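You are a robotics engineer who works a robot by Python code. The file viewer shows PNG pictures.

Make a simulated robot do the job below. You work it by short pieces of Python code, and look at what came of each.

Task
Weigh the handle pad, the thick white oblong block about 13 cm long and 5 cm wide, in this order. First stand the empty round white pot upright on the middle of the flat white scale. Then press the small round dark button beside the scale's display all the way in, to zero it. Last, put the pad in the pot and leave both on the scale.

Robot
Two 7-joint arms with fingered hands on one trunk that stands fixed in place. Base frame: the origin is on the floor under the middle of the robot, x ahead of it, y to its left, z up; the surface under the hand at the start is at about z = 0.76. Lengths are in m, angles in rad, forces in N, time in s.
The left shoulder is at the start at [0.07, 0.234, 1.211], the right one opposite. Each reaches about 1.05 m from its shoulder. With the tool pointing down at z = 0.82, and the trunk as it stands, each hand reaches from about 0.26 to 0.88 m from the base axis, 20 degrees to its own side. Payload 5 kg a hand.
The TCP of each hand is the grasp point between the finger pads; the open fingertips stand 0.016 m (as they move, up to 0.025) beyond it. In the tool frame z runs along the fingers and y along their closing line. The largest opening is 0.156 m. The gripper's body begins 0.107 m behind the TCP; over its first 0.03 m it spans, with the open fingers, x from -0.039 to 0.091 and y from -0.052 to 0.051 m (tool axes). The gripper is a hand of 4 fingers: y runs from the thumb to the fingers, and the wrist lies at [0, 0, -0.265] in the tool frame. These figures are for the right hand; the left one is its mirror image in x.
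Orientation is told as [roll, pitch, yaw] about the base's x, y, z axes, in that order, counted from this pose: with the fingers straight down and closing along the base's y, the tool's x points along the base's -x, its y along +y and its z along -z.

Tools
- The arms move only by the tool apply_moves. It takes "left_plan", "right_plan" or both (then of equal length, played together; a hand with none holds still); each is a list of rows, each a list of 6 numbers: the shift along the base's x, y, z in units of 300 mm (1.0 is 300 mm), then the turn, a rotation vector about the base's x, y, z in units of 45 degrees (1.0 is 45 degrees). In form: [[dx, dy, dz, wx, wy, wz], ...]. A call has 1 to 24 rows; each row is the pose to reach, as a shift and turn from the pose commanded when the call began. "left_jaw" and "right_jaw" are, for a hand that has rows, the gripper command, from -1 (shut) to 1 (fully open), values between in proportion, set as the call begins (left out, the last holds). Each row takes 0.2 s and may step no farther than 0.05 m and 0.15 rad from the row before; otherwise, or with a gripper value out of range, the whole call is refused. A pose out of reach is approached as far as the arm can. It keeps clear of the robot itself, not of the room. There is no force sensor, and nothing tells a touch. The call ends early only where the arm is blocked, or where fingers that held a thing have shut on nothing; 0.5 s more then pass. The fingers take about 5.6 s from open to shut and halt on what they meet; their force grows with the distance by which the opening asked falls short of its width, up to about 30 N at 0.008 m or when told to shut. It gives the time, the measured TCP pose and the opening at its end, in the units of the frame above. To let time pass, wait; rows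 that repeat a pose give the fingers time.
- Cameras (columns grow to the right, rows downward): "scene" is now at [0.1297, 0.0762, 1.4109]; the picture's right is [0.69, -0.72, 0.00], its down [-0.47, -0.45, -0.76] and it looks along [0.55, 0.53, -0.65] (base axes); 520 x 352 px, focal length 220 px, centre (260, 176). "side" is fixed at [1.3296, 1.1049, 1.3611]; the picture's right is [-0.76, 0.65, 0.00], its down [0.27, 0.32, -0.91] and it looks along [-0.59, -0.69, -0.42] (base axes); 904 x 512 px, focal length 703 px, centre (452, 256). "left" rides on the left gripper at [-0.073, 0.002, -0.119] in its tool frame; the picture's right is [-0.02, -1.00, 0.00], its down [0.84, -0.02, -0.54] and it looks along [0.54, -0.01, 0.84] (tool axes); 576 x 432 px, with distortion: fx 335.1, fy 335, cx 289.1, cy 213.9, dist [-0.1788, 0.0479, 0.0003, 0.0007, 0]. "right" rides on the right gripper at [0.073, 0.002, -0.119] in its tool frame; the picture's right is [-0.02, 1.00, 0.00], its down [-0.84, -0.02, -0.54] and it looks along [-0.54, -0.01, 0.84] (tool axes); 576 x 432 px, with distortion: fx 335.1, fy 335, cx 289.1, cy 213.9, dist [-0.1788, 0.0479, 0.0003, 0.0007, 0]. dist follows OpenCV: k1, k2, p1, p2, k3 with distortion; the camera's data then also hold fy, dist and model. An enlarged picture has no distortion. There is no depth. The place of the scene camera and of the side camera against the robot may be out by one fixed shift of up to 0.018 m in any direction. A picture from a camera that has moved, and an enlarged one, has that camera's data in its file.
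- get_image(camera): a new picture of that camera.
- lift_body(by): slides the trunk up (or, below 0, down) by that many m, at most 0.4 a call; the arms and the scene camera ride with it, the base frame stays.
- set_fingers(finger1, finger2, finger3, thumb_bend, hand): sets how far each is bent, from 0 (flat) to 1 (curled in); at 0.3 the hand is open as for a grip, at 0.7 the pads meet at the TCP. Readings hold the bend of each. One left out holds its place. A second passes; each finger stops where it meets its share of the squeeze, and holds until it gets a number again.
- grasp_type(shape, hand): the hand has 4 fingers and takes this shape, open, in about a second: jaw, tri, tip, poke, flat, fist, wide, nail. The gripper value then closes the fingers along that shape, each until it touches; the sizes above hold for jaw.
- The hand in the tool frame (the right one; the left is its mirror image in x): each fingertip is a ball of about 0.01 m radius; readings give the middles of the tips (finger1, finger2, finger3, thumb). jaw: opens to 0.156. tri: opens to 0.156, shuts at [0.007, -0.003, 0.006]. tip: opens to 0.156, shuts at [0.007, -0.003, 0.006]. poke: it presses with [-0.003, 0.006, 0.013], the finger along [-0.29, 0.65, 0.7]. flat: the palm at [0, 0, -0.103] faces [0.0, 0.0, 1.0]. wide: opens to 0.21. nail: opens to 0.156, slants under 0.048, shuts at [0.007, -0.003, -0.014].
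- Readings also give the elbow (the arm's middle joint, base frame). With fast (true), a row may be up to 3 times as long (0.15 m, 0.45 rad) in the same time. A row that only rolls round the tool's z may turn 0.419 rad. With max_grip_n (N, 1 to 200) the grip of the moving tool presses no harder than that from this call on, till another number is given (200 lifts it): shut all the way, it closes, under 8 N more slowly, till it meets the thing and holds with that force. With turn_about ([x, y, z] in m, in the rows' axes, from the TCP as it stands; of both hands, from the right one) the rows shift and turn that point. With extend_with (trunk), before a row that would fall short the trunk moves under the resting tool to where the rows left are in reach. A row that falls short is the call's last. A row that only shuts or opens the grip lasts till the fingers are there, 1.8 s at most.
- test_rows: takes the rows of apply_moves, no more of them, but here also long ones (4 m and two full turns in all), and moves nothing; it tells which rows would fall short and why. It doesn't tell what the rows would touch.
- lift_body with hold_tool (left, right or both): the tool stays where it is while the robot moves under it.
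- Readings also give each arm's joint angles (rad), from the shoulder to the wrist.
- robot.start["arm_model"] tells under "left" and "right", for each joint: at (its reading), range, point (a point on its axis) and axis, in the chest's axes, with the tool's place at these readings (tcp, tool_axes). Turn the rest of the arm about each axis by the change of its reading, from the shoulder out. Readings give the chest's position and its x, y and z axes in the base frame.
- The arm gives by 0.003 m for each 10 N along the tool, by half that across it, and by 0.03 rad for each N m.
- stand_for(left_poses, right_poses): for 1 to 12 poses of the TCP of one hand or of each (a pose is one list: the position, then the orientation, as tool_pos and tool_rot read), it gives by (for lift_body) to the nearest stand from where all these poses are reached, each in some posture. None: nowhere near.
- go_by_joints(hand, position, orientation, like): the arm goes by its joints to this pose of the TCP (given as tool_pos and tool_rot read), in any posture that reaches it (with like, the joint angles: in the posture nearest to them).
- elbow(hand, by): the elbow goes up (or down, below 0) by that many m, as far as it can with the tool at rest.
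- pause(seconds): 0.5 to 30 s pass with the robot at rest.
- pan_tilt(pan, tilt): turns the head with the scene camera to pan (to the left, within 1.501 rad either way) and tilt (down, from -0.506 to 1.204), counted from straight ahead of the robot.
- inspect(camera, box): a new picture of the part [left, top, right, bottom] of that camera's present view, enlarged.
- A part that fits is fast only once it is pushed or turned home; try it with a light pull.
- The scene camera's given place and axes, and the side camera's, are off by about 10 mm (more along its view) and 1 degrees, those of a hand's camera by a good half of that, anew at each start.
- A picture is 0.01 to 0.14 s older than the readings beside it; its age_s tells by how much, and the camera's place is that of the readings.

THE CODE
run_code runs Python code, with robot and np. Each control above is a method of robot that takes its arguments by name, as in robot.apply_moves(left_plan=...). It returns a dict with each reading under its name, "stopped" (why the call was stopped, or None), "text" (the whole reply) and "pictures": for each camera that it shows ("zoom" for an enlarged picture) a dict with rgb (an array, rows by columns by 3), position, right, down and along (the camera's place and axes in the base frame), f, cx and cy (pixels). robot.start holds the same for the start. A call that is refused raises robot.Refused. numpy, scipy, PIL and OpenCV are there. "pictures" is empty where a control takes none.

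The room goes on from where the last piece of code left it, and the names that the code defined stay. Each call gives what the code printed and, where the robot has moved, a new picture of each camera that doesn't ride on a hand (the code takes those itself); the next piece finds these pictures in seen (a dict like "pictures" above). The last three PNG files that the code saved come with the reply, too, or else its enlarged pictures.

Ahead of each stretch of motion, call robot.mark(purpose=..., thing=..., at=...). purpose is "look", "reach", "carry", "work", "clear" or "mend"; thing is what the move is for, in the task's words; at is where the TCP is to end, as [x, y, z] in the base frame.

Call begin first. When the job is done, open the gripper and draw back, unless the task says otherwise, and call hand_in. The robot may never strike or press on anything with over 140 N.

Request:
begin()

```text
The code runs in /workdir/runs/start0.
t: 0.0
left_tool_pos: [0.4535, 0.4677, 1.0207]
left_tool_rot: [0.001, 0.0, -0.001]
left_finger_gap: 0.156
left_shape: jaw
left_bend: [0.3, 0.3, 0.3, 0.3]
left_fingertips: [[-0.0217, 0.0886, 0.0055], [0.0222, 0.088, 0.006], [0.022, -0.0877, 0.0063], [-0.0227, -0.088, 0.0061]]
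left_joint angles: [-0.316, 1.312, 0.642, 1.911, -1.709, 1.944, -1.379]
left_elbow: [0.0745, 0.5758, 1.1351]
right_tool_pos: [0.6524, 0.088, 1.0252]
right_tool_rot: [0.0, -0.001, 0.0]
right_finger_gap: 0.1558
right_shape: jaw
right_bend: [0.3, 0.3, 0.3, 0.3]
right_fingertips: [[0.0222, 0.0875, 0.006], [-0.0217, 0.0875, 0.0061], [-0.0209, -0.0866, 0.0051], [0.0217, -0.0868, 0.006]]
right_joint angles: [1.37, 0.134, -1.152, 1.433, 1.304, -1.922, -0.361]
right_elbow: [0.418, -0.2507, 1.1502]
trunk travel left (down, up): [-0.596, 0.344]
chest position: [-0.0, -0.0003, 1.2101]
chest axes: [[1.0, 0.0, -0.0001], [0.0, 1.0, -0.0002], [0.0001, 0.0002, 1.0]]
head pan, tilt: [0.763, 0.705]
at 0 s; pictures: scene, side
```

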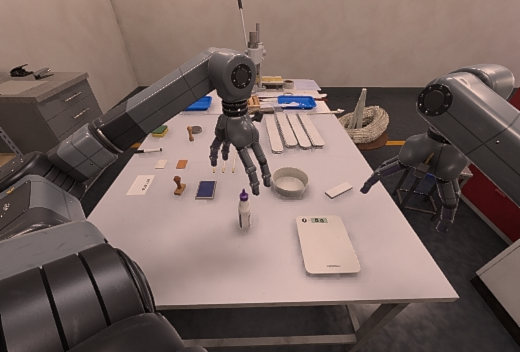

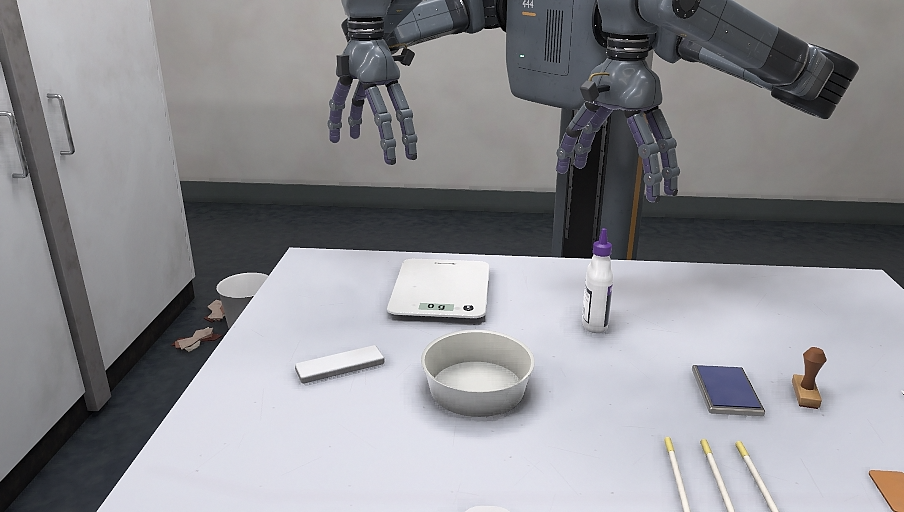

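```python
from PIL import Image
import json
print(robot.start.keys())
for k,v in robot.start['pictures'].items():
    print(k,{a:b for a,b in v.items() if a!='rgb'})
print(robot.start['arm_model'])
def save(p,name):
    Image.fromarray(np.asarray(p['rgb']).astype(np.uint8)).save(name)
z1=robot.inspect(camera='side',box=[270,230,570,430])
z2=robot.inspect(camera='scene',box=[250,150,400,290])
for z in (z1,z2):
    print({a:b for a,b in z['pictures']['zoom'].items() if a!='rgb'}, z['pictures']['zoom']['rgb'].shape)
```

```text
dict_keys(['stopped', 'text', 't', 'left_tool_pos', 'left_tool_rot', 'left_finger_gap', 'left_shape', 'left_bend', 'left_fingertips', 'left_joint angles', 'left_elbow', 'right_tool_pos', 'right_tool_rot', 'right_finger_gap', 'right_shape', 'right_bend', 'right_fingertips', 'right_joint angles', 'right_elbow', 'trunk travel left (down, up)', 'chest position', 'chest axes', 'head pan, tilt', 'pictures', 'arm_model'])
scene {'position': array([0.1297, 0.0762, 1.4109]), 'right': array([ 6.905e-01, -7.233e-01,  1.000e-04]), 'down': array([-0.4692, -0.4481, -0.761 ]), 'along': array([ 0.5504,  0.5255, -0.6488]), 'f': 219.5, 'cx': 260.0, 'cy': 176.0, 'age_s': 0.02}
right {'position': array([0.5789, 0.0887, 1.1443]), 'right': array([ 2.560e-02,  9.997e-01, -9.000e-04]), 'down': array([ 0.838 , -0.0209,  0.5454]), 'along': array([ 0.5452, -0.0147, -0.8382]), 'f': 335.1, 'cx': 289.1, 'cy': 213.9, 'fy': 335.0, 'dist': array([-0.1788,  0.0479,  0.0003,  0.0007,  0.    ]), 'model': 'radial', 'age_s': 0.021}
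left {'position': array([0.5258, 0.4703, 1.1401]), 'right': array([ 0.0241, -0.9997,  0.001 ]), 'down': array([-0.838 , -0.0197,  0.5453]), 'along': array([-0.5451, -0.014 , -0.8382]), 'f': 335.1, 'cx': 289.1, 'cy': 213.9, 'fy': 335.0, 'dist': array([-0.1788,  0.0479,  0.0003,  0.0007,  0.    ]), 'model': 'radial', 'age_s': 0.019}
side {'position': array([1.3296, 1.1049, 1.3611]), 'right': array([-0.7617,  0.6479,  0.    ]), 'down': array([ 0.272 ,  0.3198, -0.9076]), 'along': array([-0.588 , -0.6914, -0.4198]), 'f': 703.4, 'cx': 452.0, 'cy': 256.0, 'age_s': 0.025}
{'left': {'at': [-0.31643, 1.31231, 0.64176, 1.91114, -1.7092, 1.94395, -1.37864], 'range': [[-1.15192, 2.96706], [-0.40143, 2.56563], [-2.56563, 2.56563], [0.03491, 2.51327], [-2.86234, 2.86234], [-2.00713, 2.00713], [-3.00197, 3.00197]], 'point': [[0.0698, 0.1567, 0.0001], [0.0698, 0.2333, 0.0001], [0.0614, 0.3352, -0.0254], [0.0728, 0.5781, -0.0753], [0.2042, 0.5855, -0.0302], [0.4538, 0.4676, 0.0746], [0.4538, 0.4676, 0.0196]], 'axis': [[0.0, -1.0, -0.0002], [0.9504, 0.0001, -0.311], [0.0795, -0.9668, 0.2428], [0.3281, -0.2046, -0.9222], [-0.9139, 0.1785, -0.3647], [0.1917, 0.9815, 0.0001], [-0.0003, 0.0, 1.0]], 'slides': [False, False, False, False, False, False, False], 'tcp': [0.4539, 0.4677, -0.19], 'tool_axes': [[-1.0, 0.0007, -0.0003], [0.0007, 1.0, 0.0], [0.0003, 0.0, -1.0]]}, 'right': {'at': [1.36939, 0.13422, -1.15139, 1.43292, 1.30376, -1.92213, -0.36181], 'range': [[-1.15192, 2.96706], [-0.40143, 2.56563], [-2.56563, 2.56563], [0.03491, 2.51327], [-2.86234, 2.86234], [-2.00713, 2.00713], [-3.00197, 3.00197]], 'point': [[0.0698, -0.1573, 0.0001], [0.0698, -0.2339, 0.0], [0.1722, -0.248, -0.0209], [0.4176, -0.2512, -0.0573], [0.4933, -0.1409, -0.019], [0.6524, 0.0874, 0.0799], [0.6524, 0.0874, 0.0249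]], 'axis': [[0.0, -1.0, -0.0002], [-0.2, 0.0002, -0.9798], [0.971, -0.1338, -0.1982], [0.1293, -0.4037, 0.9057], [0.3328, 0.8781, 0.3439], [0.9351, -0.3544, -0.0001], [-0.0002, -0.0002, -1.0]], 'slides': [False, False, False, False, False, False, False], 'tcp': [0.6523, 0.0874, -0.1847], 'tool_axes': [[-1.0, 0.0004, 0.0002], [0.0004, 1.0, -0.0002], [-0.0002, -0.0002, -1.0]]}}
{'position': array([1.3296, 1.1049, 1.3611]), 'right': array([-0.7617,  0.6479,  0.    ]), 'down': array([ 0.272 ,  0.3198, -0.9076]), 'along': array([-0.588 , -0.6914, -0.4198]), 'f': 1800.6, 'cx': 533.9, 'cy': 66.6, 'age_s': 0.025} (512, 904, 3)
{'position': array([0.1297, 0.0762, 1.4109]), 'right': array([ 6.905e-01, -7.233e-01,  1.000e-04]), 'down': array([-0.4692, -0.4481, -0.761 ]), 'along': array([ 0.5504,  0.5255, -0.6488]), 'f': 551.8, 'cx': 96.6, 'cy': 65.4, 'age_s': 0.02} (352, 520, 3)
at 0 s; pictures: 002_zoom.png, 003_zoom.png
```

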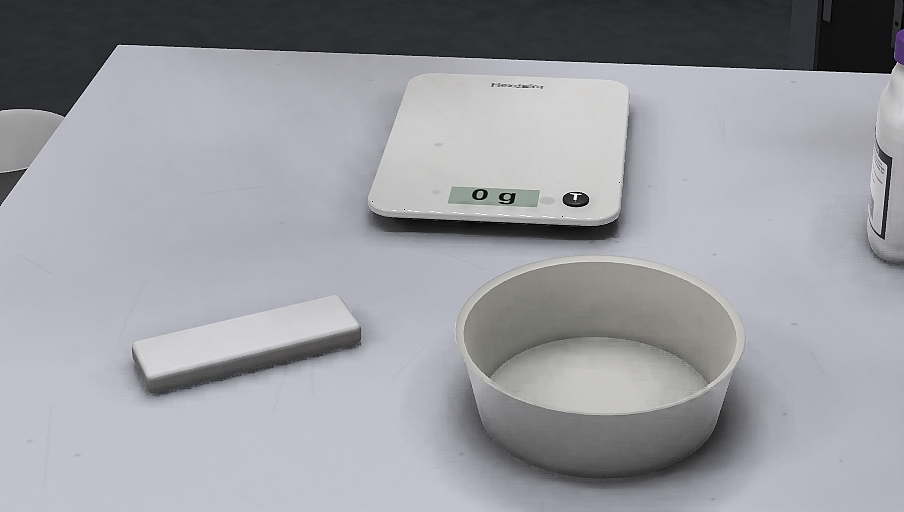

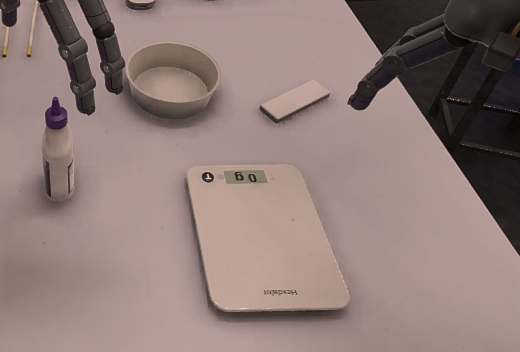

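```python
Z1=z1['pictures']['zoom'];Z2=z2['pictures']['zoom']
L0=robot.get_image(camera='left')['pictures']['left']
R0=robot.get_image(camera='right')['pictures']['right']
save(L0,'L0.png');save(R0,'R0.png')
```

```text
at 0 s; pictures: L0.png, R0.png
```

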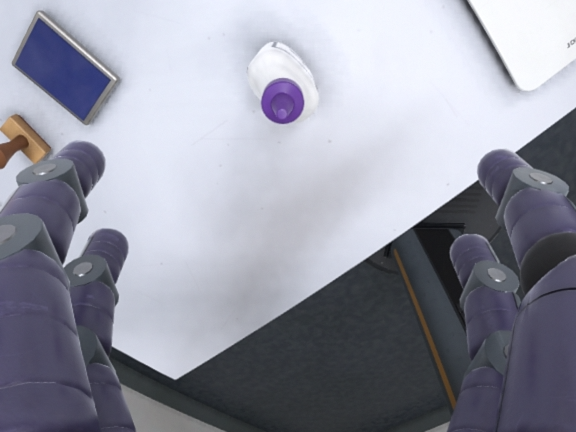

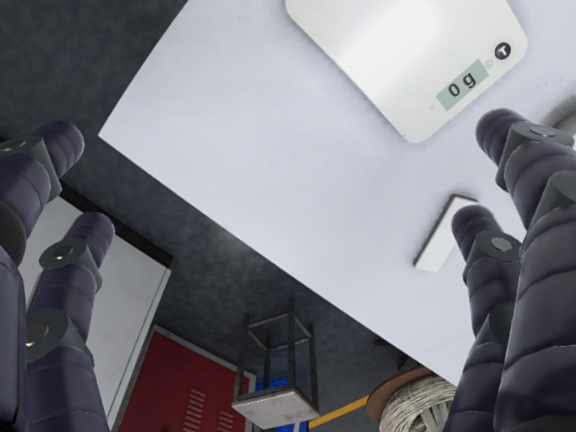

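```python
import cv2
def ray(p,u,v):
    if 'dist' in p and p.get('dist') is not None:
        K=np.array([[p['f'],0,p['cx']],[0,p.get('fy',p['f']),p['cy']],[0,0,1.]])
        x,y=cv2.undistortPointsIter(np.array([[[u,v]]],float),K,np.array(p['dist'],float),None,None,(3,50,1e-9))[0,0]
    else:
        x,y=(u-p['cx'])/p['f'],(v-p['cy'])/p['f']
    d=np.array(p['along'])+x*np.array(p['right'])+y*np.array(p['down'])
    return np.array(p['position'],float),d/np.linalg.norm(d)
def onz(p,u,v,z):
    o,d=ray(p,u,v);return o+d*(z-o[2])/d[2]
def tri(obs):
    A=np.zeros((3,3));b=np.zeros(3);R=[ray(*o) for o in obs]
    for o,d in R:
        M=np.eye(3)-np.outer(d,d);A+=M;b+=M@o
    x=np.linalg.solve(A,b)
    return x,[round(float(np.linalg.norm(np.cross(x-o,d))),4) for o,d in R]
def proj(p,X):
    d=np.asarray(X,float)-p['position']
    x,y=(d@p['right'])/(d@p['along']),(d@p['down'])/(d@p['along'])
    if p.get('dist') is not None:
        k1,k2,p1,p2,k3=p['dist'];r2=x*x+y*y;s=1+k1*r2+k2*r2*r2
        x,y=x*s+2*p1*x*y+p2*(r2+2*x*x),y*s+p1*(r2+2*y*y)+2*p2*x*y
    return np.stack([p['cx']+p['f']*x,p['cy']+p.get('fy',p['f'])*y],-1)
def zoom(cam,box,name=None):
    p=robot.inspect(camera=cam,box=box)['pictures']['zoom']
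    if name: save(p,name)
    return p
np.set_printoptions(precision=4,suppress=True)
Zs=zoom('side',[375,245,505,335],'a.png')
Zc=zoom('scene',[280,205,380,285],'b.png')
Zr=zoom('right',[330,0,576,185],'c.png')
```

```text
at 0 s; pictures: a.png, b.png, c.png
```

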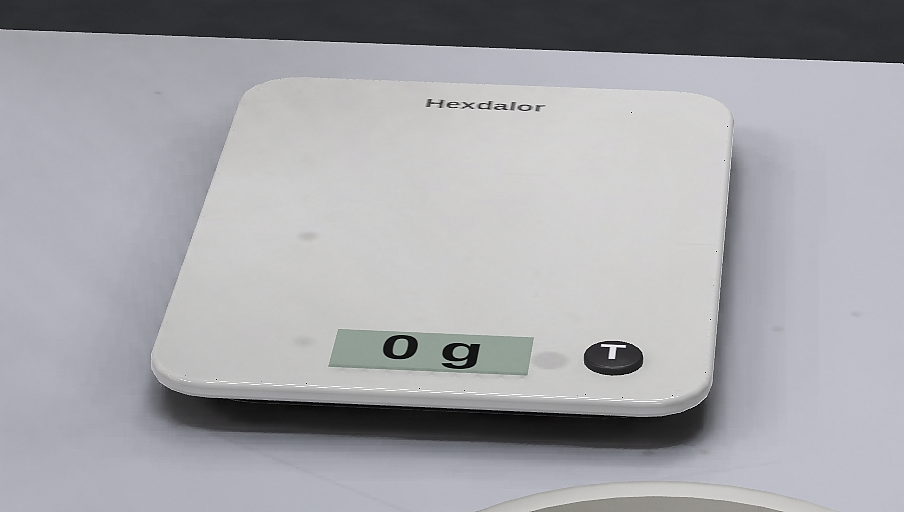

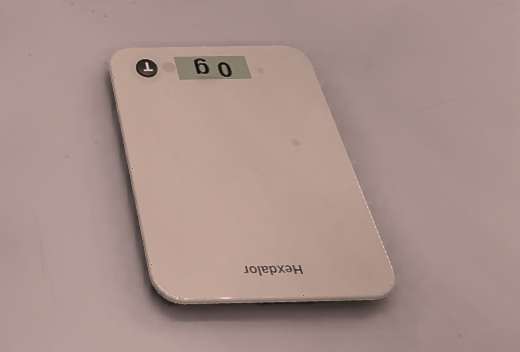

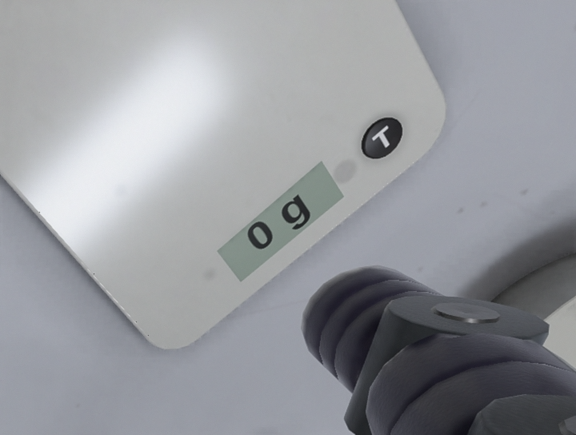

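```python
F={'btn':[(Zs,613,353),(Zc,147,67.5),(Zr,383,137)],
'fl':[(Zs,338,329),(Zc,252,79),(Zr,217,251)],
'fr':[(Zs,534,337),(Zc,178,80),(Zr,322,161)],
'nr':[(Zs,528,375),(Zc,174,56),(Zr,344,197)],
'nl':[(Zs,328,367),(Zc,248,56),(Zr,241,282)],
's1':[(Zs,308,236),(Zc,296,142),(Zr,121,191)],
's2':[(Zs,304,342),(Zc,261,70),(Zr,210,274)]}
for k,o in F.items(): print(k,*tri(o), tri(o[:2])[0], tri([o[0],o[2]])[0])
Pa=zoom('side',[405,320,555,425],'a.png')
Pb=zoom('scene',[260,150,370,215],'b.png')
Pc=zoom('side',[285,335,395,395],'c.png')
```

```text
btn [0.6122 0.3131 0.7702] [0.0054, 0.0076, 0.0094] [0.6102 0.3067 0.7656] [0.6163 0.3175 0.7749]
fl [0.6655 0.2442 0.7669] [0.0048, 0.0078, 0.0084] [0.6627 0.2378 0.7634] [0.6696 0.2486 0.772 ]
fr [0.6219 0.2876 0.7676] [0.0054, 0.0079, 0.009] [0.6194 0.2812 0.7635] [0.6263 0.2918 0.7728]
nr [0.6396 0.3044 0.7683] [0.0047, 0.0078, 0.009] [0.6372 0.298  0.764 ] [0.6437 0.3089 0.773 ]
nl [0.683  0.2605 0.7676] [0.0038, 0.0083, 0.0093] [0.6803 0.2534 0.7635] [0.687  0.266  0.7724]
s1 [0.634  0.1874 0.7661] [0.0043, 0.0062, 0.0071] [0.632  0.1818 0.7637] [0.6374 0.1913 0.7707]
s2 [0.6784 0.2435 0.7667] [0.0045, 0.0074, 0.0081] [0.6759 0.2373 0.7634] [0.6822 0.2478 0.7715]
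at 0 s; pictures: a.png, b.png, c.png
```

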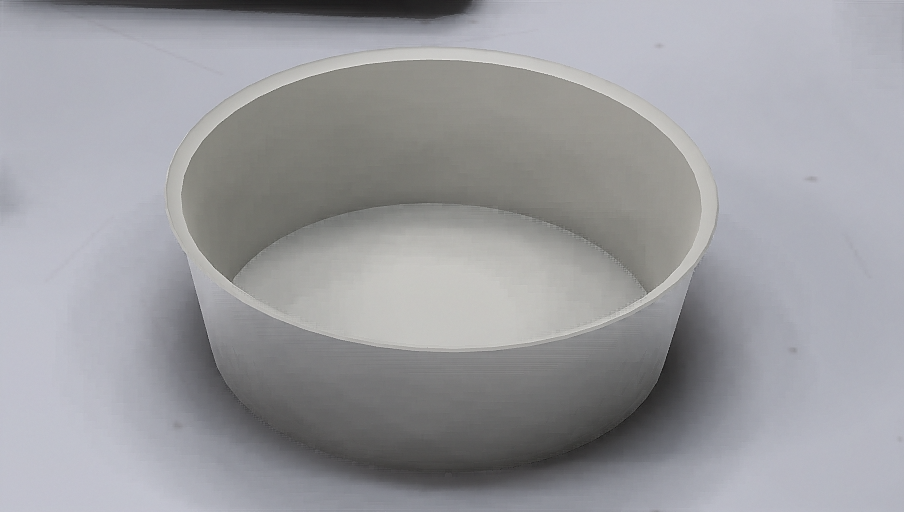

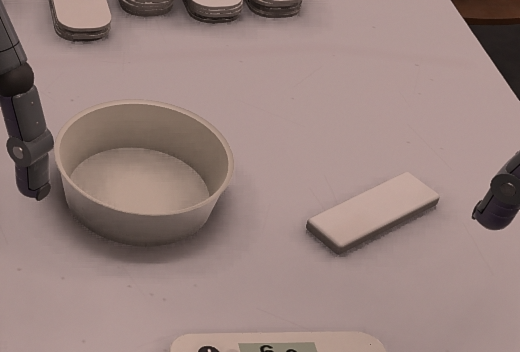

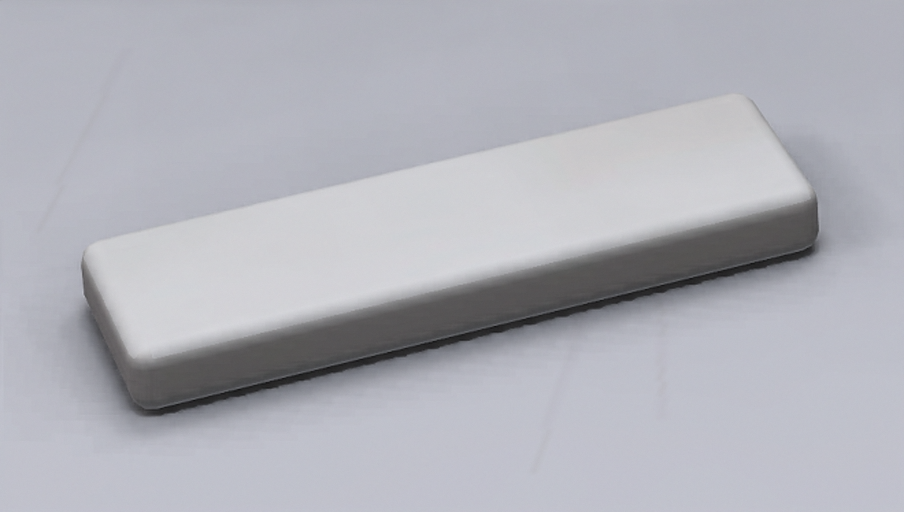

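```python
from scipy.spatial.transform import Rotation as Rot
from PIL import ImageDraw
B0=np.diag([-1.,1,-1])
def Rtool(rpy): return Rot.from_euler('xyz',rpy).as_matrix()@B0
def tips(r,h): return np.array(r[h+'_tool_pos'])+np.array(r[h+'_fingertips'])@Rtool(r[h+'_tool_rot']).T
def overlay(p,pts,name,rad=None,scale=1):
    im=Image.fromarray(np.asarray(p['rgb']).astype(np.uint8))
    if scale!=1: im=im.resize((im.width*scale,im.height*scale),Image.LANCZOS)
    d=ImageDraw.Draw(im)
    for X in pts:
        u,v=proj(p,X)*scale
        r=1 if rad is None else scale*rad*p['f']/((X-p['position'])@p['along'])
        d.ellipse([u-r,v-r,u+r,v+r],outline=(255,0,0))
    im.save(name)
S=robot.start
Ta=zoom('side',[310,100,440,175]);overlay(Ta,tips(S,'right'),'a.png',0.01)
Tb=zoom('side',[545,135,695,215]);overlay(Tb,tips(S,'left'),'b.png',0.01)
Tc=zoom('scene',[195,140,295,205]);overlay(Tc,tips(S,'left'),'c.png',0.01,2)
print(proj(Ta,tips(S,'right')),proj(Tb,tips(S,'left')),proj(Tc,tips(S,'left'))*2)
```

```text
[[699.2777 354.6921]
 [556.1039 388.2032]
 [178.4599 240.1872]
 [311.753  216.8607]] [[658.4717 356.3087]
 [761.0407 319.0894]
 [213.4147 161.9689]
 [104.5579 192.5139]] [[321.3007 139.5987]
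 [207.4865 202.4801]
 [631.1124 482.7225]
 [749.8408 400.1397]]
at 0 s; pictures: a.png, b.png, c.png
```

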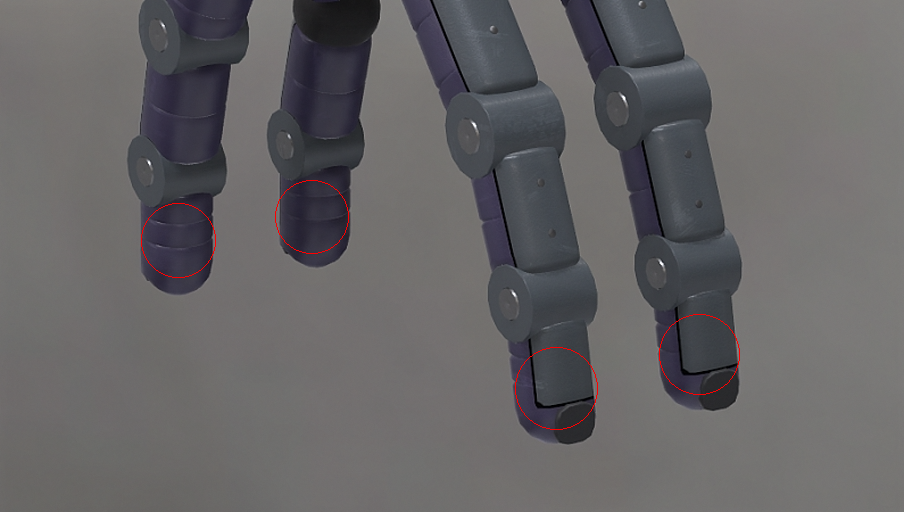

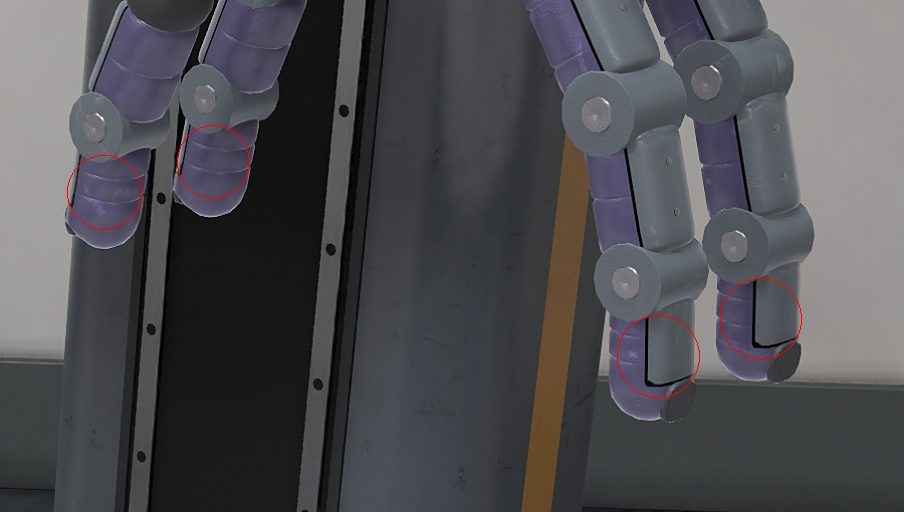

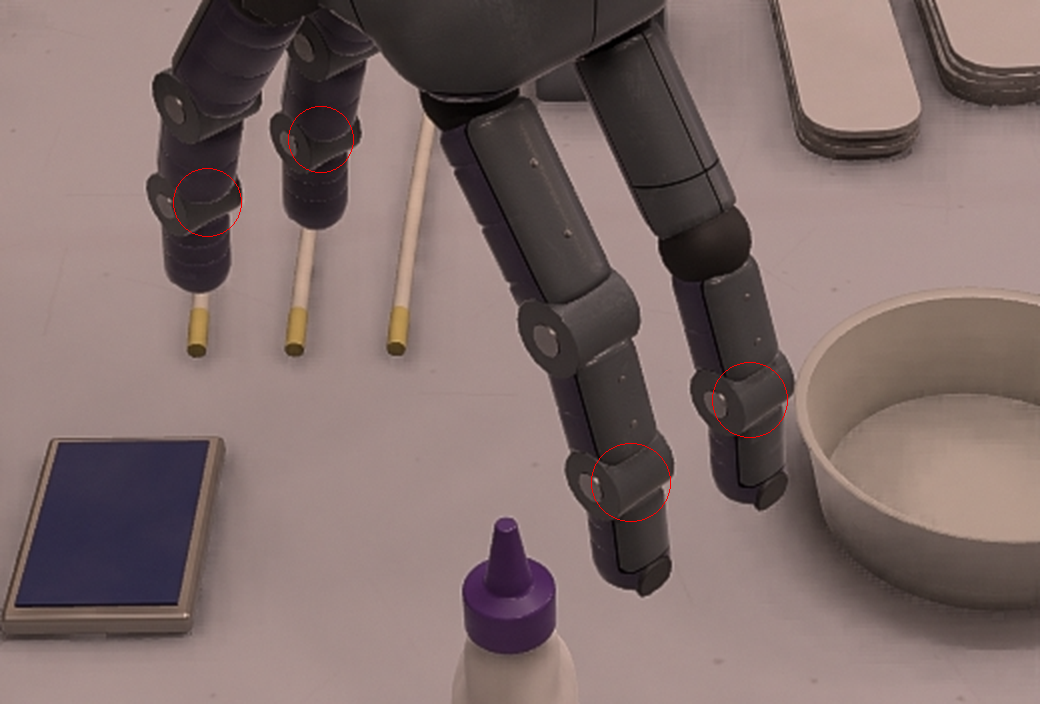

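```python
Td=zoom('scene',[350,160,470,245]);overlay(Td,tips(S,'right'),'a.png',0.01,2)
print(proj(Td,tips(S,'right'))*2)
Te=zoom('side',[560,215,900,425],'b.png')
overlay(L0,tips(S,'left'),'l.png',0.01,2)
overlay(R0,tips(S,'right'),'r.png',0.01,2)
Image.fromarray(np.vstack([np.array(Image.open('l.png')),np.array(Image.open('r.png'))])).save('c.png')
import os;os.remove('l.png');os.remove('r.png')
```

```text
[[132.7649 191.2284]
 [189.5343 127.2361]
 [797.8051 401.0864]
 [760.439  490.701 ]]
at 0 s; pictures: a.png, b.png, c.png
```

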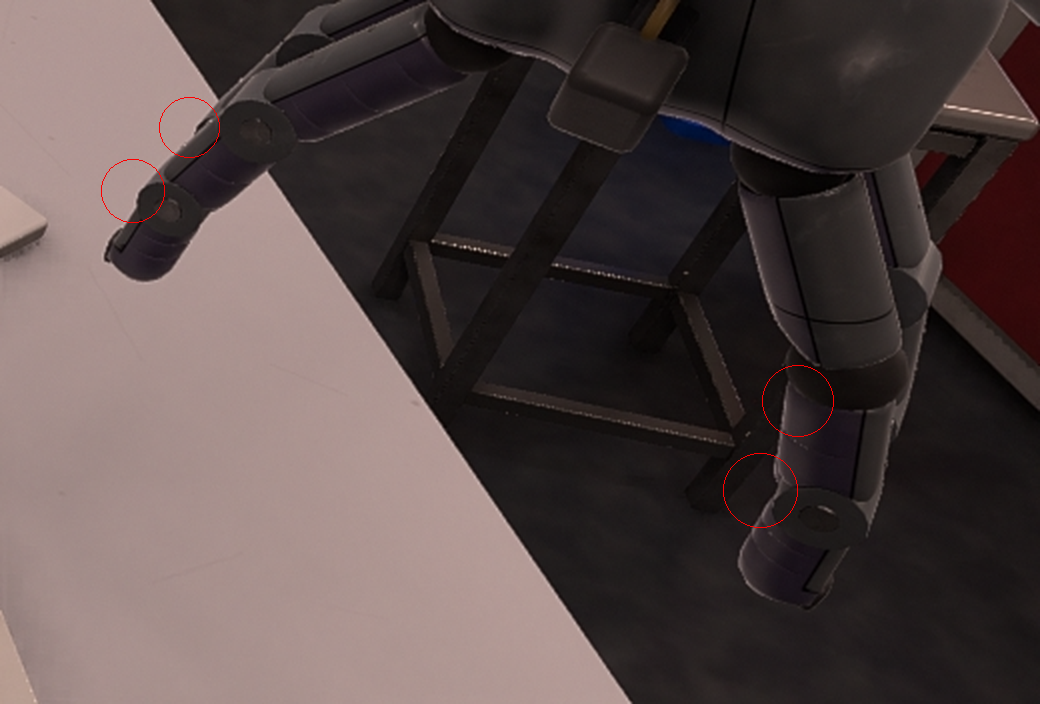

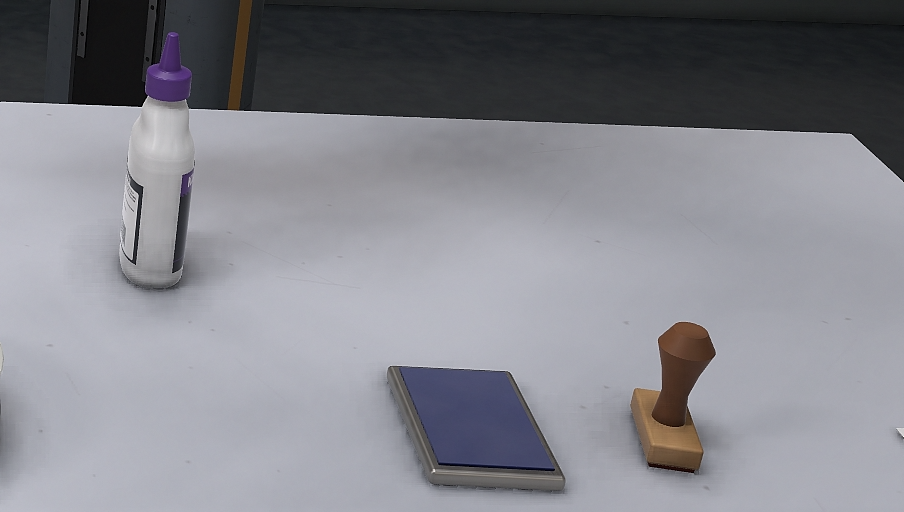

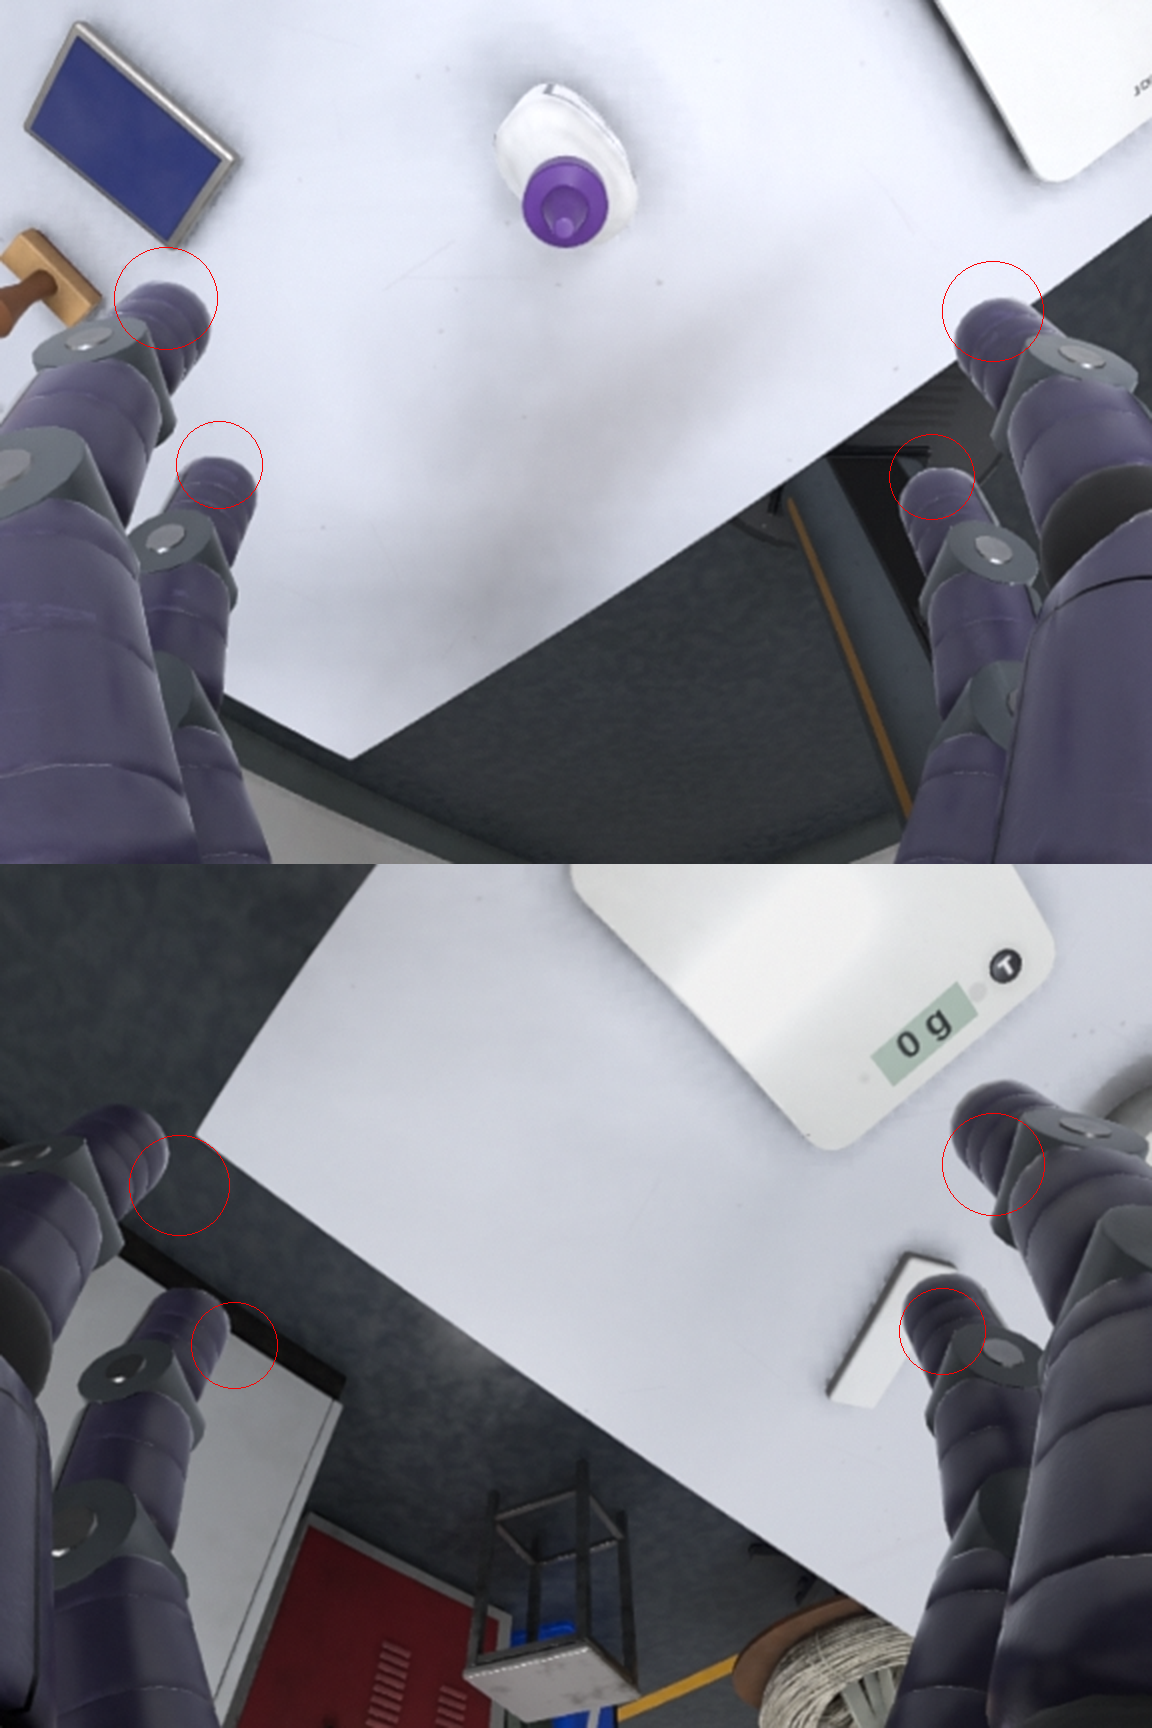

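```python
from scipy.optimize import least_squares
SC=S['pictures']['scene'];SD=S['pictures']['side']
for p in (Z1,Zs,Pa,Pc,Ta,Tb,Te,SD): p['cam']='side'
for p in (Z2,Zc,Pb,Tc,Td,SC): p['cam']='scene'
for p in (Zr,R0): p['cam']='right'
L0['cam']='left'
tl,tr=tips(S,'left'),tips(S,'right')
K=[]
for X,uv in zip(tr,[(698,369),(555,404),(177,258),(315,232)]):K.append((Ta,*uv,X))
for X,uv in zip(tl,[(651,380),(757,342),(210,183),(104,212)]):K.append((Tb,*uv,X))
for X,uv in zip(tl,[(315,197),(197,260),(630,550),(748,467)]):K.append((Tc,uv[0]/2,uv[1]/2,X))
for X,uv in zip(tr[[0,3]],[(143,249),(778,567)]):K.append((Td,uv[0]/2,uv[1]/2,X))
for X,uv in zip(tl,[(163,328),(216,497),(939,507),(1001,344)]):K.append((L0,uv[0]/2,uv[1]/2,X))
for X,uv in zip(tr,[(999,264),(945,451),(190,463),(121,286)]):K.append((R0,uv[0]/2,uv[1]/2,X))
F.update({'glue':[(Te,173,34),(Tc,252.5,261.5),(L0,282,114)],
'p1':[(Te,400,367),(Tc,89,302),(L0,111,80)],
'p2':[(Te,506,372),(Tc,7.5,302.5),(L0,84,119.5)],
'p3':[(Te,555,470),(Tc,29,220.5),(L0,15,64)],
'p4':[(Te,439,465),(Tc,105,220),(L0,39,18.5)],
'tl':[(Te,851,133),(L0,176,380)],
'tr':[(Z1,118,45),(R0,98,135),(SC,459,297)]})
cams=['side','scene','left','right']
def corr(p,c):
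    A=np.stack([p['right'],p['down'],p['along']],1)
    q=dict(p);q['position']=p['position']+A@c[:3]
    A2=A@Rot.from_rotvec(c[3:6]).as_matrix()
    q['right'],q['down'],q['along']=A2.T
    return q
def bundle(F,K):
    names=list(F)
    x0=np.concatenate([np.zeros(24)]+[tri(F[n])[0] for n in names])
    def perp(p,u,v,X):
        o,d=ray(p,u,v);e=(X-o)-d*((X-o)@d);return e
    def res(x):
        C=dict(zip(cams,x[:24].reshape(4,6)));P=dict(zip(names,x[24:].reshape(-1,3)));r=[]
        for n in names:
            for p,u,v in F[n]: r+=list(perp(corr(p,C[p['cam']]),u,v,P[n])/(0.002 if n in('tl','tr') else 0.0007))
        for p,u,v,X in K: r+=list(perp(corr(p,C[p['cam']]),u,v,X)/0.001)
        for c in cams:
            s=1 if c in('side','scene') else .5
            r+=list(C[c][:3]/(0.014*s))+list(C[c][3:]/(0.017*s))
        return np.array(r)
    s=least_squares(res,x0,loss='soft_l1')
    print('cost',s.cost,len(s.fun),'max',np.abs(s.fun).max())
    return dict(zip(cams,s.x[:24].reshape(4,6))),dict(zip(names,s.x[24:].reshape(-1,3)))
C,P=bundle(F,K)
for k in C:print(k,C[k])
def fix(p,cam=None): return corr(p,C[cam or p['cam']])
for k in P:print(k,P[k],tri([(fix(p),u,v) for p,u,v in F[k]])[1])
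```

```text
cost 15.22996791200813 213 max 2.8030923465575754
side [ 0.004   0.     -0.0011  0.0037 -0.0021 -0.0056]
scene [-0.0043 -0.0115  0.009   0.0101  0.0082 -0.0052]
left [-0.0007 -0.0062  0.0023  0.0056  0.0008  0.0009]
right [ 0.0058  0.0049  0.0114 -0.0006  0.     -0.0033]
btn [0.6211 0.3183 0.7803] [0.0003, 0.0002, 0.0001]
fl [0.6733 0.2503 0.7781] [0.0002, 0.0004, 0.0003]
fr [0.6307 0.2931 0.7781] [0.0006, 0.0009, 0.0005]
nr [0.648  0.3096 0.7786] [0.0003, 0.0002, 0.0002]
nl [0.6905 0.2668 0.7785] [0.0009, 0.0016, 0.001]
s1 [0.6426 0.1945 0.7781] [0.0002, 0.0001, 0.0001]
s2 [0.6859 0.2495 0.7779] [0.0001, 0.0003, 0.0003]
glue [0.4729 0.4736 0.9353] [0.0001, 0.0001, 0.0001]
p1 [0.4664 0.6639 0.7717] [0.0003, 0.0003, 0.0001]
p2 [0.4219 0.709  0.7717] [0.0008, 0.0002, 0.0009]
p3 [0.4905 0.7786 0.7716] [0.0005, 0.0004, 0.0002]
p4 [0.5356 0.7335 0.771 ] [0.0006, 0.0004, 0.0009]
tl [-0.1414  0.6981  0.7592] [0.001, 0.001]
tr [ 0.7136 -0.1466  0.7596] [0.0005, 0.001, 0.0008]
at 0 s; pictures: none, as the robot has not moved
```

```python
pa,pb,pc,zs,zc=map(fix,(Pa,Pb,Pc,Zs,Zc))
rimo=[(pa,u,v) for u,v in [(166,195),(718,207),(440,47),(300,66),(590,70),(200,122),(690,143)]]+[(pb,u,v) for u,v in [(55,152),(234,163),(135,100),(90,110),(190,113)]]
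rimi=[(pa,u,v) for u,v in [(181,195),(702,207),(440,59),(445,348),(232,283),(646,295)]]+[(pb,u,v) for u,v in [(59.5,152),(229,163),(135,104),(150,214)]]
def res(x):
    return [np.linalg.norm(onz(*o,x[2])[:2]-x[:2])-x[3] for o in rimo]+[np.linalg.norm(onz(*o,x[2])[:2]-x[:2])-x[4] for o in rimi]
s=least_squares(res,[.7,.5,.82,.08,.075]);print(s.x,s.fun)
pot=s.x
bot=[(pa,u,v) for u,v in [(435,203),(240,270),(640,282),(320,219),(560,227)]]+[(pb,u,v) for u,v in [(135,147),(70,180),(209,195)]]
s2=least_squares(lambda x:[np.linalg.norm(onz(*o,x[0])[:2]-pot[:2])-x[1] for o in bot],[.765,.07]);print('inner floor',s2.x,s2.fun)
print('outer bottom r',[np.linalg.norm(onz(pa,u,v,.76)[:2]-pot[:2]) for u,v in [(440,473),(300,444),(600,437)]])
# scale edges
E={'left':[(zs,240,100),(zs,154,345),(zc,312,65),(zc,391,270)],'right':[(zs,733,130),(zs,713,370),(zc,109,70),(zc,150,275)],
'far':[(zs,320,77),(zs,670,90),(zc,200,302),(zc,360,298)],'near':[(zs,220,392),(zs,620,408),(zc,140,46.5),(zc,280,45)]}
a=P['nr']-P['nl']+P['fr']-P['fl'];a[2]=0;a/=np.linalg.norm(a);b=np.array([a[1],-a[0],0]);print(a,b)
for k in E: print(k,[(round(onz(*o,.777)@a,4),round(onz(*o,.777)@b,4)) for o in E[k]])
print('btn',P['btn']@a,P['btn']@b, np.linalg.norm(onz(zs,584,356,.78)-onz(zs,643,356,.78)))
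pads=[[(pc,84,243),(pb,440,196)],[(pc,748,90),(pb,340,249)],[(pc,820,193),(pb,305,220)],[(pc,135,370),(pb,408,171)]]
for o in pads: print(*tri(o))
print(onz(pc,140,412,.76),onz(pc,820,246,.76))
```

```text
[0.7467 0.4809 0.8083 0.0812 0.0764] [-0.0003 -0.0006  0.0012  0.0008  0.0029  0.     -0.0012 -0.0008 -0.0012
  0.0014 -0.0013 -0.0008  0.0001 -0.0003 -0.0013  0.0019  0.0007  0.0001
  0.     -0.0008 -0.0001 -0.0002]
inner floor [0.7616 0.0658] [-0.001   0.0002 -0.      0.0001 -0.0008  0.0021  0.0005 -0.001 ]
outer bottom r [np.float64(0.06990729540005669), np.float64(0.07028478068679822), np.float64(0.06922813940414446)]
[-0.705   0.7093  0.    ] [0.7093 0.705  0.    ]
left [(np.float64(-0.3523), np.float64(0.4913)), (np.float64(-0.3519), np.float64(0.6672)), (np.float64(-0.3513), np.float64(0.668)), (np.float64(-0.3508), np.float64(0.4894))]
right [(np.float64(-0.1827), np.float64(0.4989)), (np.float64(-0.1821), np.float64(0.6666)), (np.float64(-0.1809), np.float64(0.6655)), (np.float64(-0.183), np.float64(0.4888))]
far [(np.float64(-0.3275), np.float64(0.47)), (np.float64(-0.2057), np.float64(0.4689)), (np.float64(-0.2133), np.float64(0.4693)), (np.float64(-0.3223), np.float64(0.4701))]
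near [(np.float64(-0.3274), np.float64(0.694)), (np.float64(-0.2084), np.float64(0.6923)), (np.float64(-0.2109), np.float64(0.69)), (np.float64(-0.3306), np.float64(0.6898))]
btn -0.21210936031127892 0.6648746128704099 0.01775647297792384
[0.9281 0.2739 0.772 ] [0.001, 0.001]
[0.8036 0.3062 0.771 ] [0.0008, 0.0008]
[0.8143 0.3464 0.7717] [0.0015, 0.0015]
[0.9403 0.3124 0.7707] [0.0002, 0.0002]
[0.9391 0.3104 0.76  ] [0.815  0.3443 0.76  ]
at 0 s; pictures: none, as the robot has not moved
```

```python
# rounded box fit to silhouette points
sil=[(pc,u,v) for u,v in [(150,228),(400,169),(700,99),(738,94),(765,118),(800,170),(817,215),(812,245),(700,275),(400,348),(200,398),(147,409),(118,365),(95,322),(82,275),(90,245)]]+[(pb,u,v) for u,v in [(330,208),(390,180),(425,184),(439,201),(410,217),(360,243),(338,254),(320,241),(306,225)]]
def sdf(X,x):
    c=np.array([x[0],x[1],.7597+x[5]/2]);q=(X-c)@Rot.from_euler('z',x[2]).as_matrix()
    d=np.abs(q)-(np.array(x[3:6])/2-x[6])
    return np.linalg.norm(np.maximum(d,0),axis=-1)+np.minimum(d.max(-1),0)-x[6]
RR=[ray(*o) for o in sil]
def res(x):
    r=[]
    for o,d in RR:
        t0=(0.767-o[2])/d[2];T=np.linspace(t0-.05,t0+.05,801)
        r.append(sdf(o+T[:,None]*d,x).min())
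    return np.array(r)*1000
s=least_squares(res,[.871,.31,-.26,.13,.045,.014,.003],x_scale=.01);padm=s.x;print(padm,s.fun)
for lean in (0,4,6,8,10,12,14):
    pose=[padm[0],padm[1],0.786,0,-np.radians(lean),padm[2]]
    print(lean,robot.stand_for(left_poses=[pose])['text'])
```

```text
[ 0.8725  0.3098 -0.269   0.13    0.0408  0.0141  0.0038] [ 0.2777  0.5231  0.6812  0.0092 -0.3194 -0.3689 -0.4751 -0.2806 -0.1674
 -0.1305  0.1235  0.128  -0.0983  0.4374  0.4036  0.1948  0.1319 -0.4767
 -1.2216 -0.0775 -0.8709 -0.3013  0.1731  0.8577  0.8027]
0 by: None
4 by: None
6 by: None
8 by: None
10 by: None
12 by: None
14 by: -0.2
at 0 s; pictures: scene, side
```

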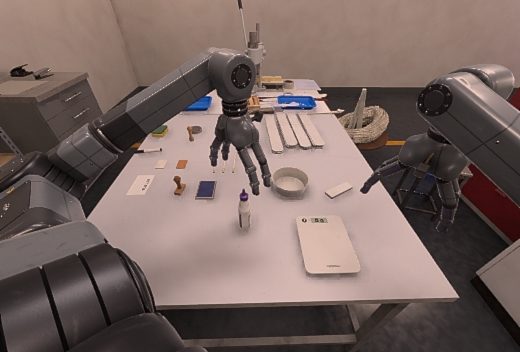

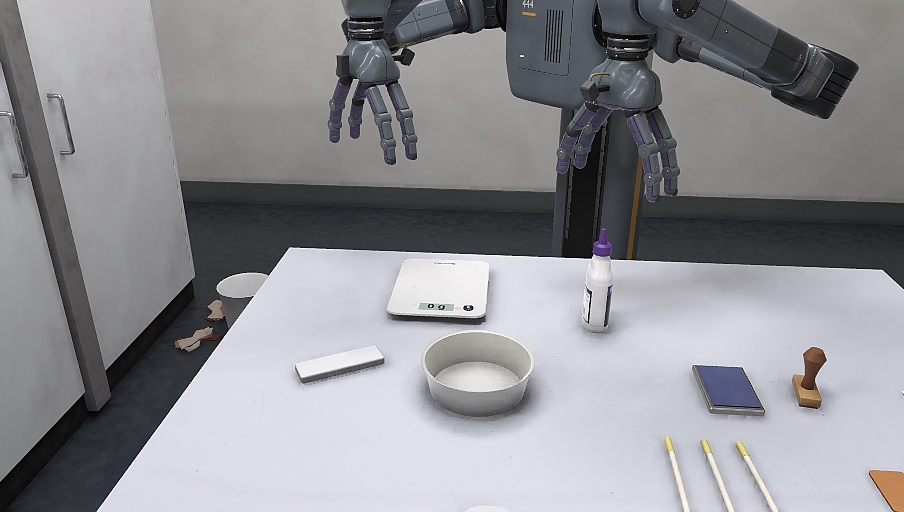

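```python
def row(p0,R0_,p1,R1):
    return list((np.asarray(p1)-p0)/0.3)+list((R1*R0_.inv()).as_rotvec()/(np.pi/4))
E_=lambda r,p,y:Rot.from_euler('xyz',[r,p,y],degrees=True)
cur={h:(np.array(S[h+'_tool_pos']),Rot.from_euler('xyz',S[h+'_tool_rot'])) for h in('left','right')}
def test(h,poses):
    t=robot.test_rows(**{h+'_plan':[row(*cur[h],p,R) for p,R in poses]});return t['text']
for lean in (6,8,10,12,14,16,18,20):
    print(lean,test('left',[([.8,.31,.9],E_(0,-lean,-15.4)),([padm[0],padm[1],.787],E_(0,-lean,-15.4))]))
for yaw in (0,20,45):
    print('pot',yaw,test('left',[([pot[0],pot[1],.87],E_(0,0,yaw)),([pot[0],pot[1],.795],E_(0,0,yaw))]))
```

```text
6 left hand would fall short: row 1, 2 (row 1: joint 1, 2 at its end (1 is at the shoulder); short by 0.024 m and 0.017 rad; the last pose is in reach with the trunk moved by -0.05 m; with extend_with the robot looks for a place from which the rows are in reach)
left fingertips at the last pose, as now bent (base frame): [[0.918, 0.389, 0.783], [0.876, 0.4, 0.778], [0.829, 0.231, 0.779], [0.871, 0.219, 0.783]]
8 left hand would fall short: row 1, 2 (row 1: joint 1, 2 at its end (1 is at the shoulder); short by 0.016 m and 0.017 rad; the last pose is in reach with the trunk moved by -0.05 m; with extend_with the robot looks for a place from which the rows are in reach)
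left fingertips at the last pose, as now bent (base frame): [[0.918, 0.389, 0.784], [0.876, 0.4, 0.778], [0.829, 0.231, 0.778], [0.872, 0.219, 0.784]]
10 left hand would fall short: row 1, 2 (row 1: joint 1, 2 at its end (1 is at the shoulder); short by 0.007 m and 0.0 rad; another posture of the arm reaches the last pose; with extend_with the robot looks for a place from which the rows are in reach)
left fingertips at the last pose, as now bent (base frame): [[0.918, 0.389, 0.785], [0.877, 0.4, 0.777], [0.83, 0.231, 0.777], [0.872, 0.219, 0.785]]
12 left hand would fall short: row 2 (row 2: joint 1, 2 at its end (1 is at the shoulder); short by 0.132 m and 0.0 rad; another posture of the arm reaches the last pose; with extend_with the robot looks for a place from which the rows are in reach)
left fingertips at the last pose, as now bent (base frame): [[0.918, 0.389, 0.785], [0.877, 0.4, 0.776], [0.83, 0.231, 0.776], [0.872, 0.219, 0.786]]
14 left hand would fall short: row 2 (row 2: joint 1, 2 at its end (1 is at the shoulder); short by 0.122 m and 0.0 rad; another posture of the arm reaches the last pose; with extend_with the robot looks for a place from which the rows are in reach)
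left fingertips at the last pose, as now bent (base frame): [[0.918, 0.389, 0.786], [0.877, 0.4, 0.776], [0.83, 0.23, 0.776], [0.872, 0.219, 0.786]]
16 left hand would fall short: row 2 (row 2: joint 1, 2 at its end (1 is at the shoulder); short by 0.113 m and 0.0 rad; another posture of the arm reaches the last pose; with extend_with the robot looks for a place from which the rows are in reach)
left fingertips at the last pose, as now bent (base frame): [[0.918, 0.389, 0.787], [0.878, 0.4, 0.775], [0.831, 0.23, 0.775], [0.872, 0.219, 0.787]]
18 left hand would fall short: row 2 (row 2: joint 1, 2 at its end (1 is at the shoulder); short by 0.105 m and 0.0 rad; another posture of the arm reaches the last pose; with extend_with the robot looks for a place from which the rows are in reach)
left fingertips at the last pose, as now bent (base frame): [[0.918, 0.389, 0.788], [0.878, 0.4, 0.774], [0.831, 0.23, 0.774], [0.872, 0.219, 0.788]]
20 left hand would fall short: row 2 (row 2: joint 1, 2 at its end (1 is at the shoulder); short by 0.097 m and 0.0 rad; another posture of the arm reaches the last pose; with extend_with the robot looks for a place from which the rows are in reach)
left fingertips at the last pose, as now bent (base frame): [[0.918, 0.389, 0.789], [0.878, 0.4, 0.773], [0.832, 0.23, 0.774], [0.872, 0.219, 0.789]]
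pot 0 left hand would fall short: row 2 (row 2: joint 1, 2 at its end (1 is at the shoulder); short by 0.075 m and 0.0 rad; another posture of the arm reaches the last pose; with extend_with the robot looks for a place from which the rows are in reach)
left fingertips at the last pose, as now bent (base frame): [[0.769, 0.569, 0.789], [0.725, 0.569, 0.789], [0.725, 0.393, 0.789], [0.769, 0.393, 0.789]]
pot 20 left hand would fall short: row 2 (row 2: joint 1, 2 at its end (1 is at the shoulder); short by 0.075 m and 0.0 rad; another posture of the arm reaches the last pose; with extend_with the robot looks for a place from which the rows are in reach)
left fingertips at the last pose, as now bent (base frame): [[0.738, 0.571, 0.789], [0.696, 0.556, 0.789], [0.757, 0.391, 0.789], [0.798, 0.406, 0.789]]
pot 45 left hand would fall short: row 2 (row 2: joint 1, 2 at its end (1 is at the shoulder); short by 0.075 m and 0.0 rad; another posture of the arm reaches the last pose; with extend_with the robot looks for a place from which the rows are in reach)
left fingertips at the last pose, as now bent (base frame): [[0.701, 0.559, 0.789], [0.669, 0.528, 0.789], [0.794, 0.403, 0.789], [0.825, 0.434, 0.789]]
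at 0 s; pictures: scene, side
```

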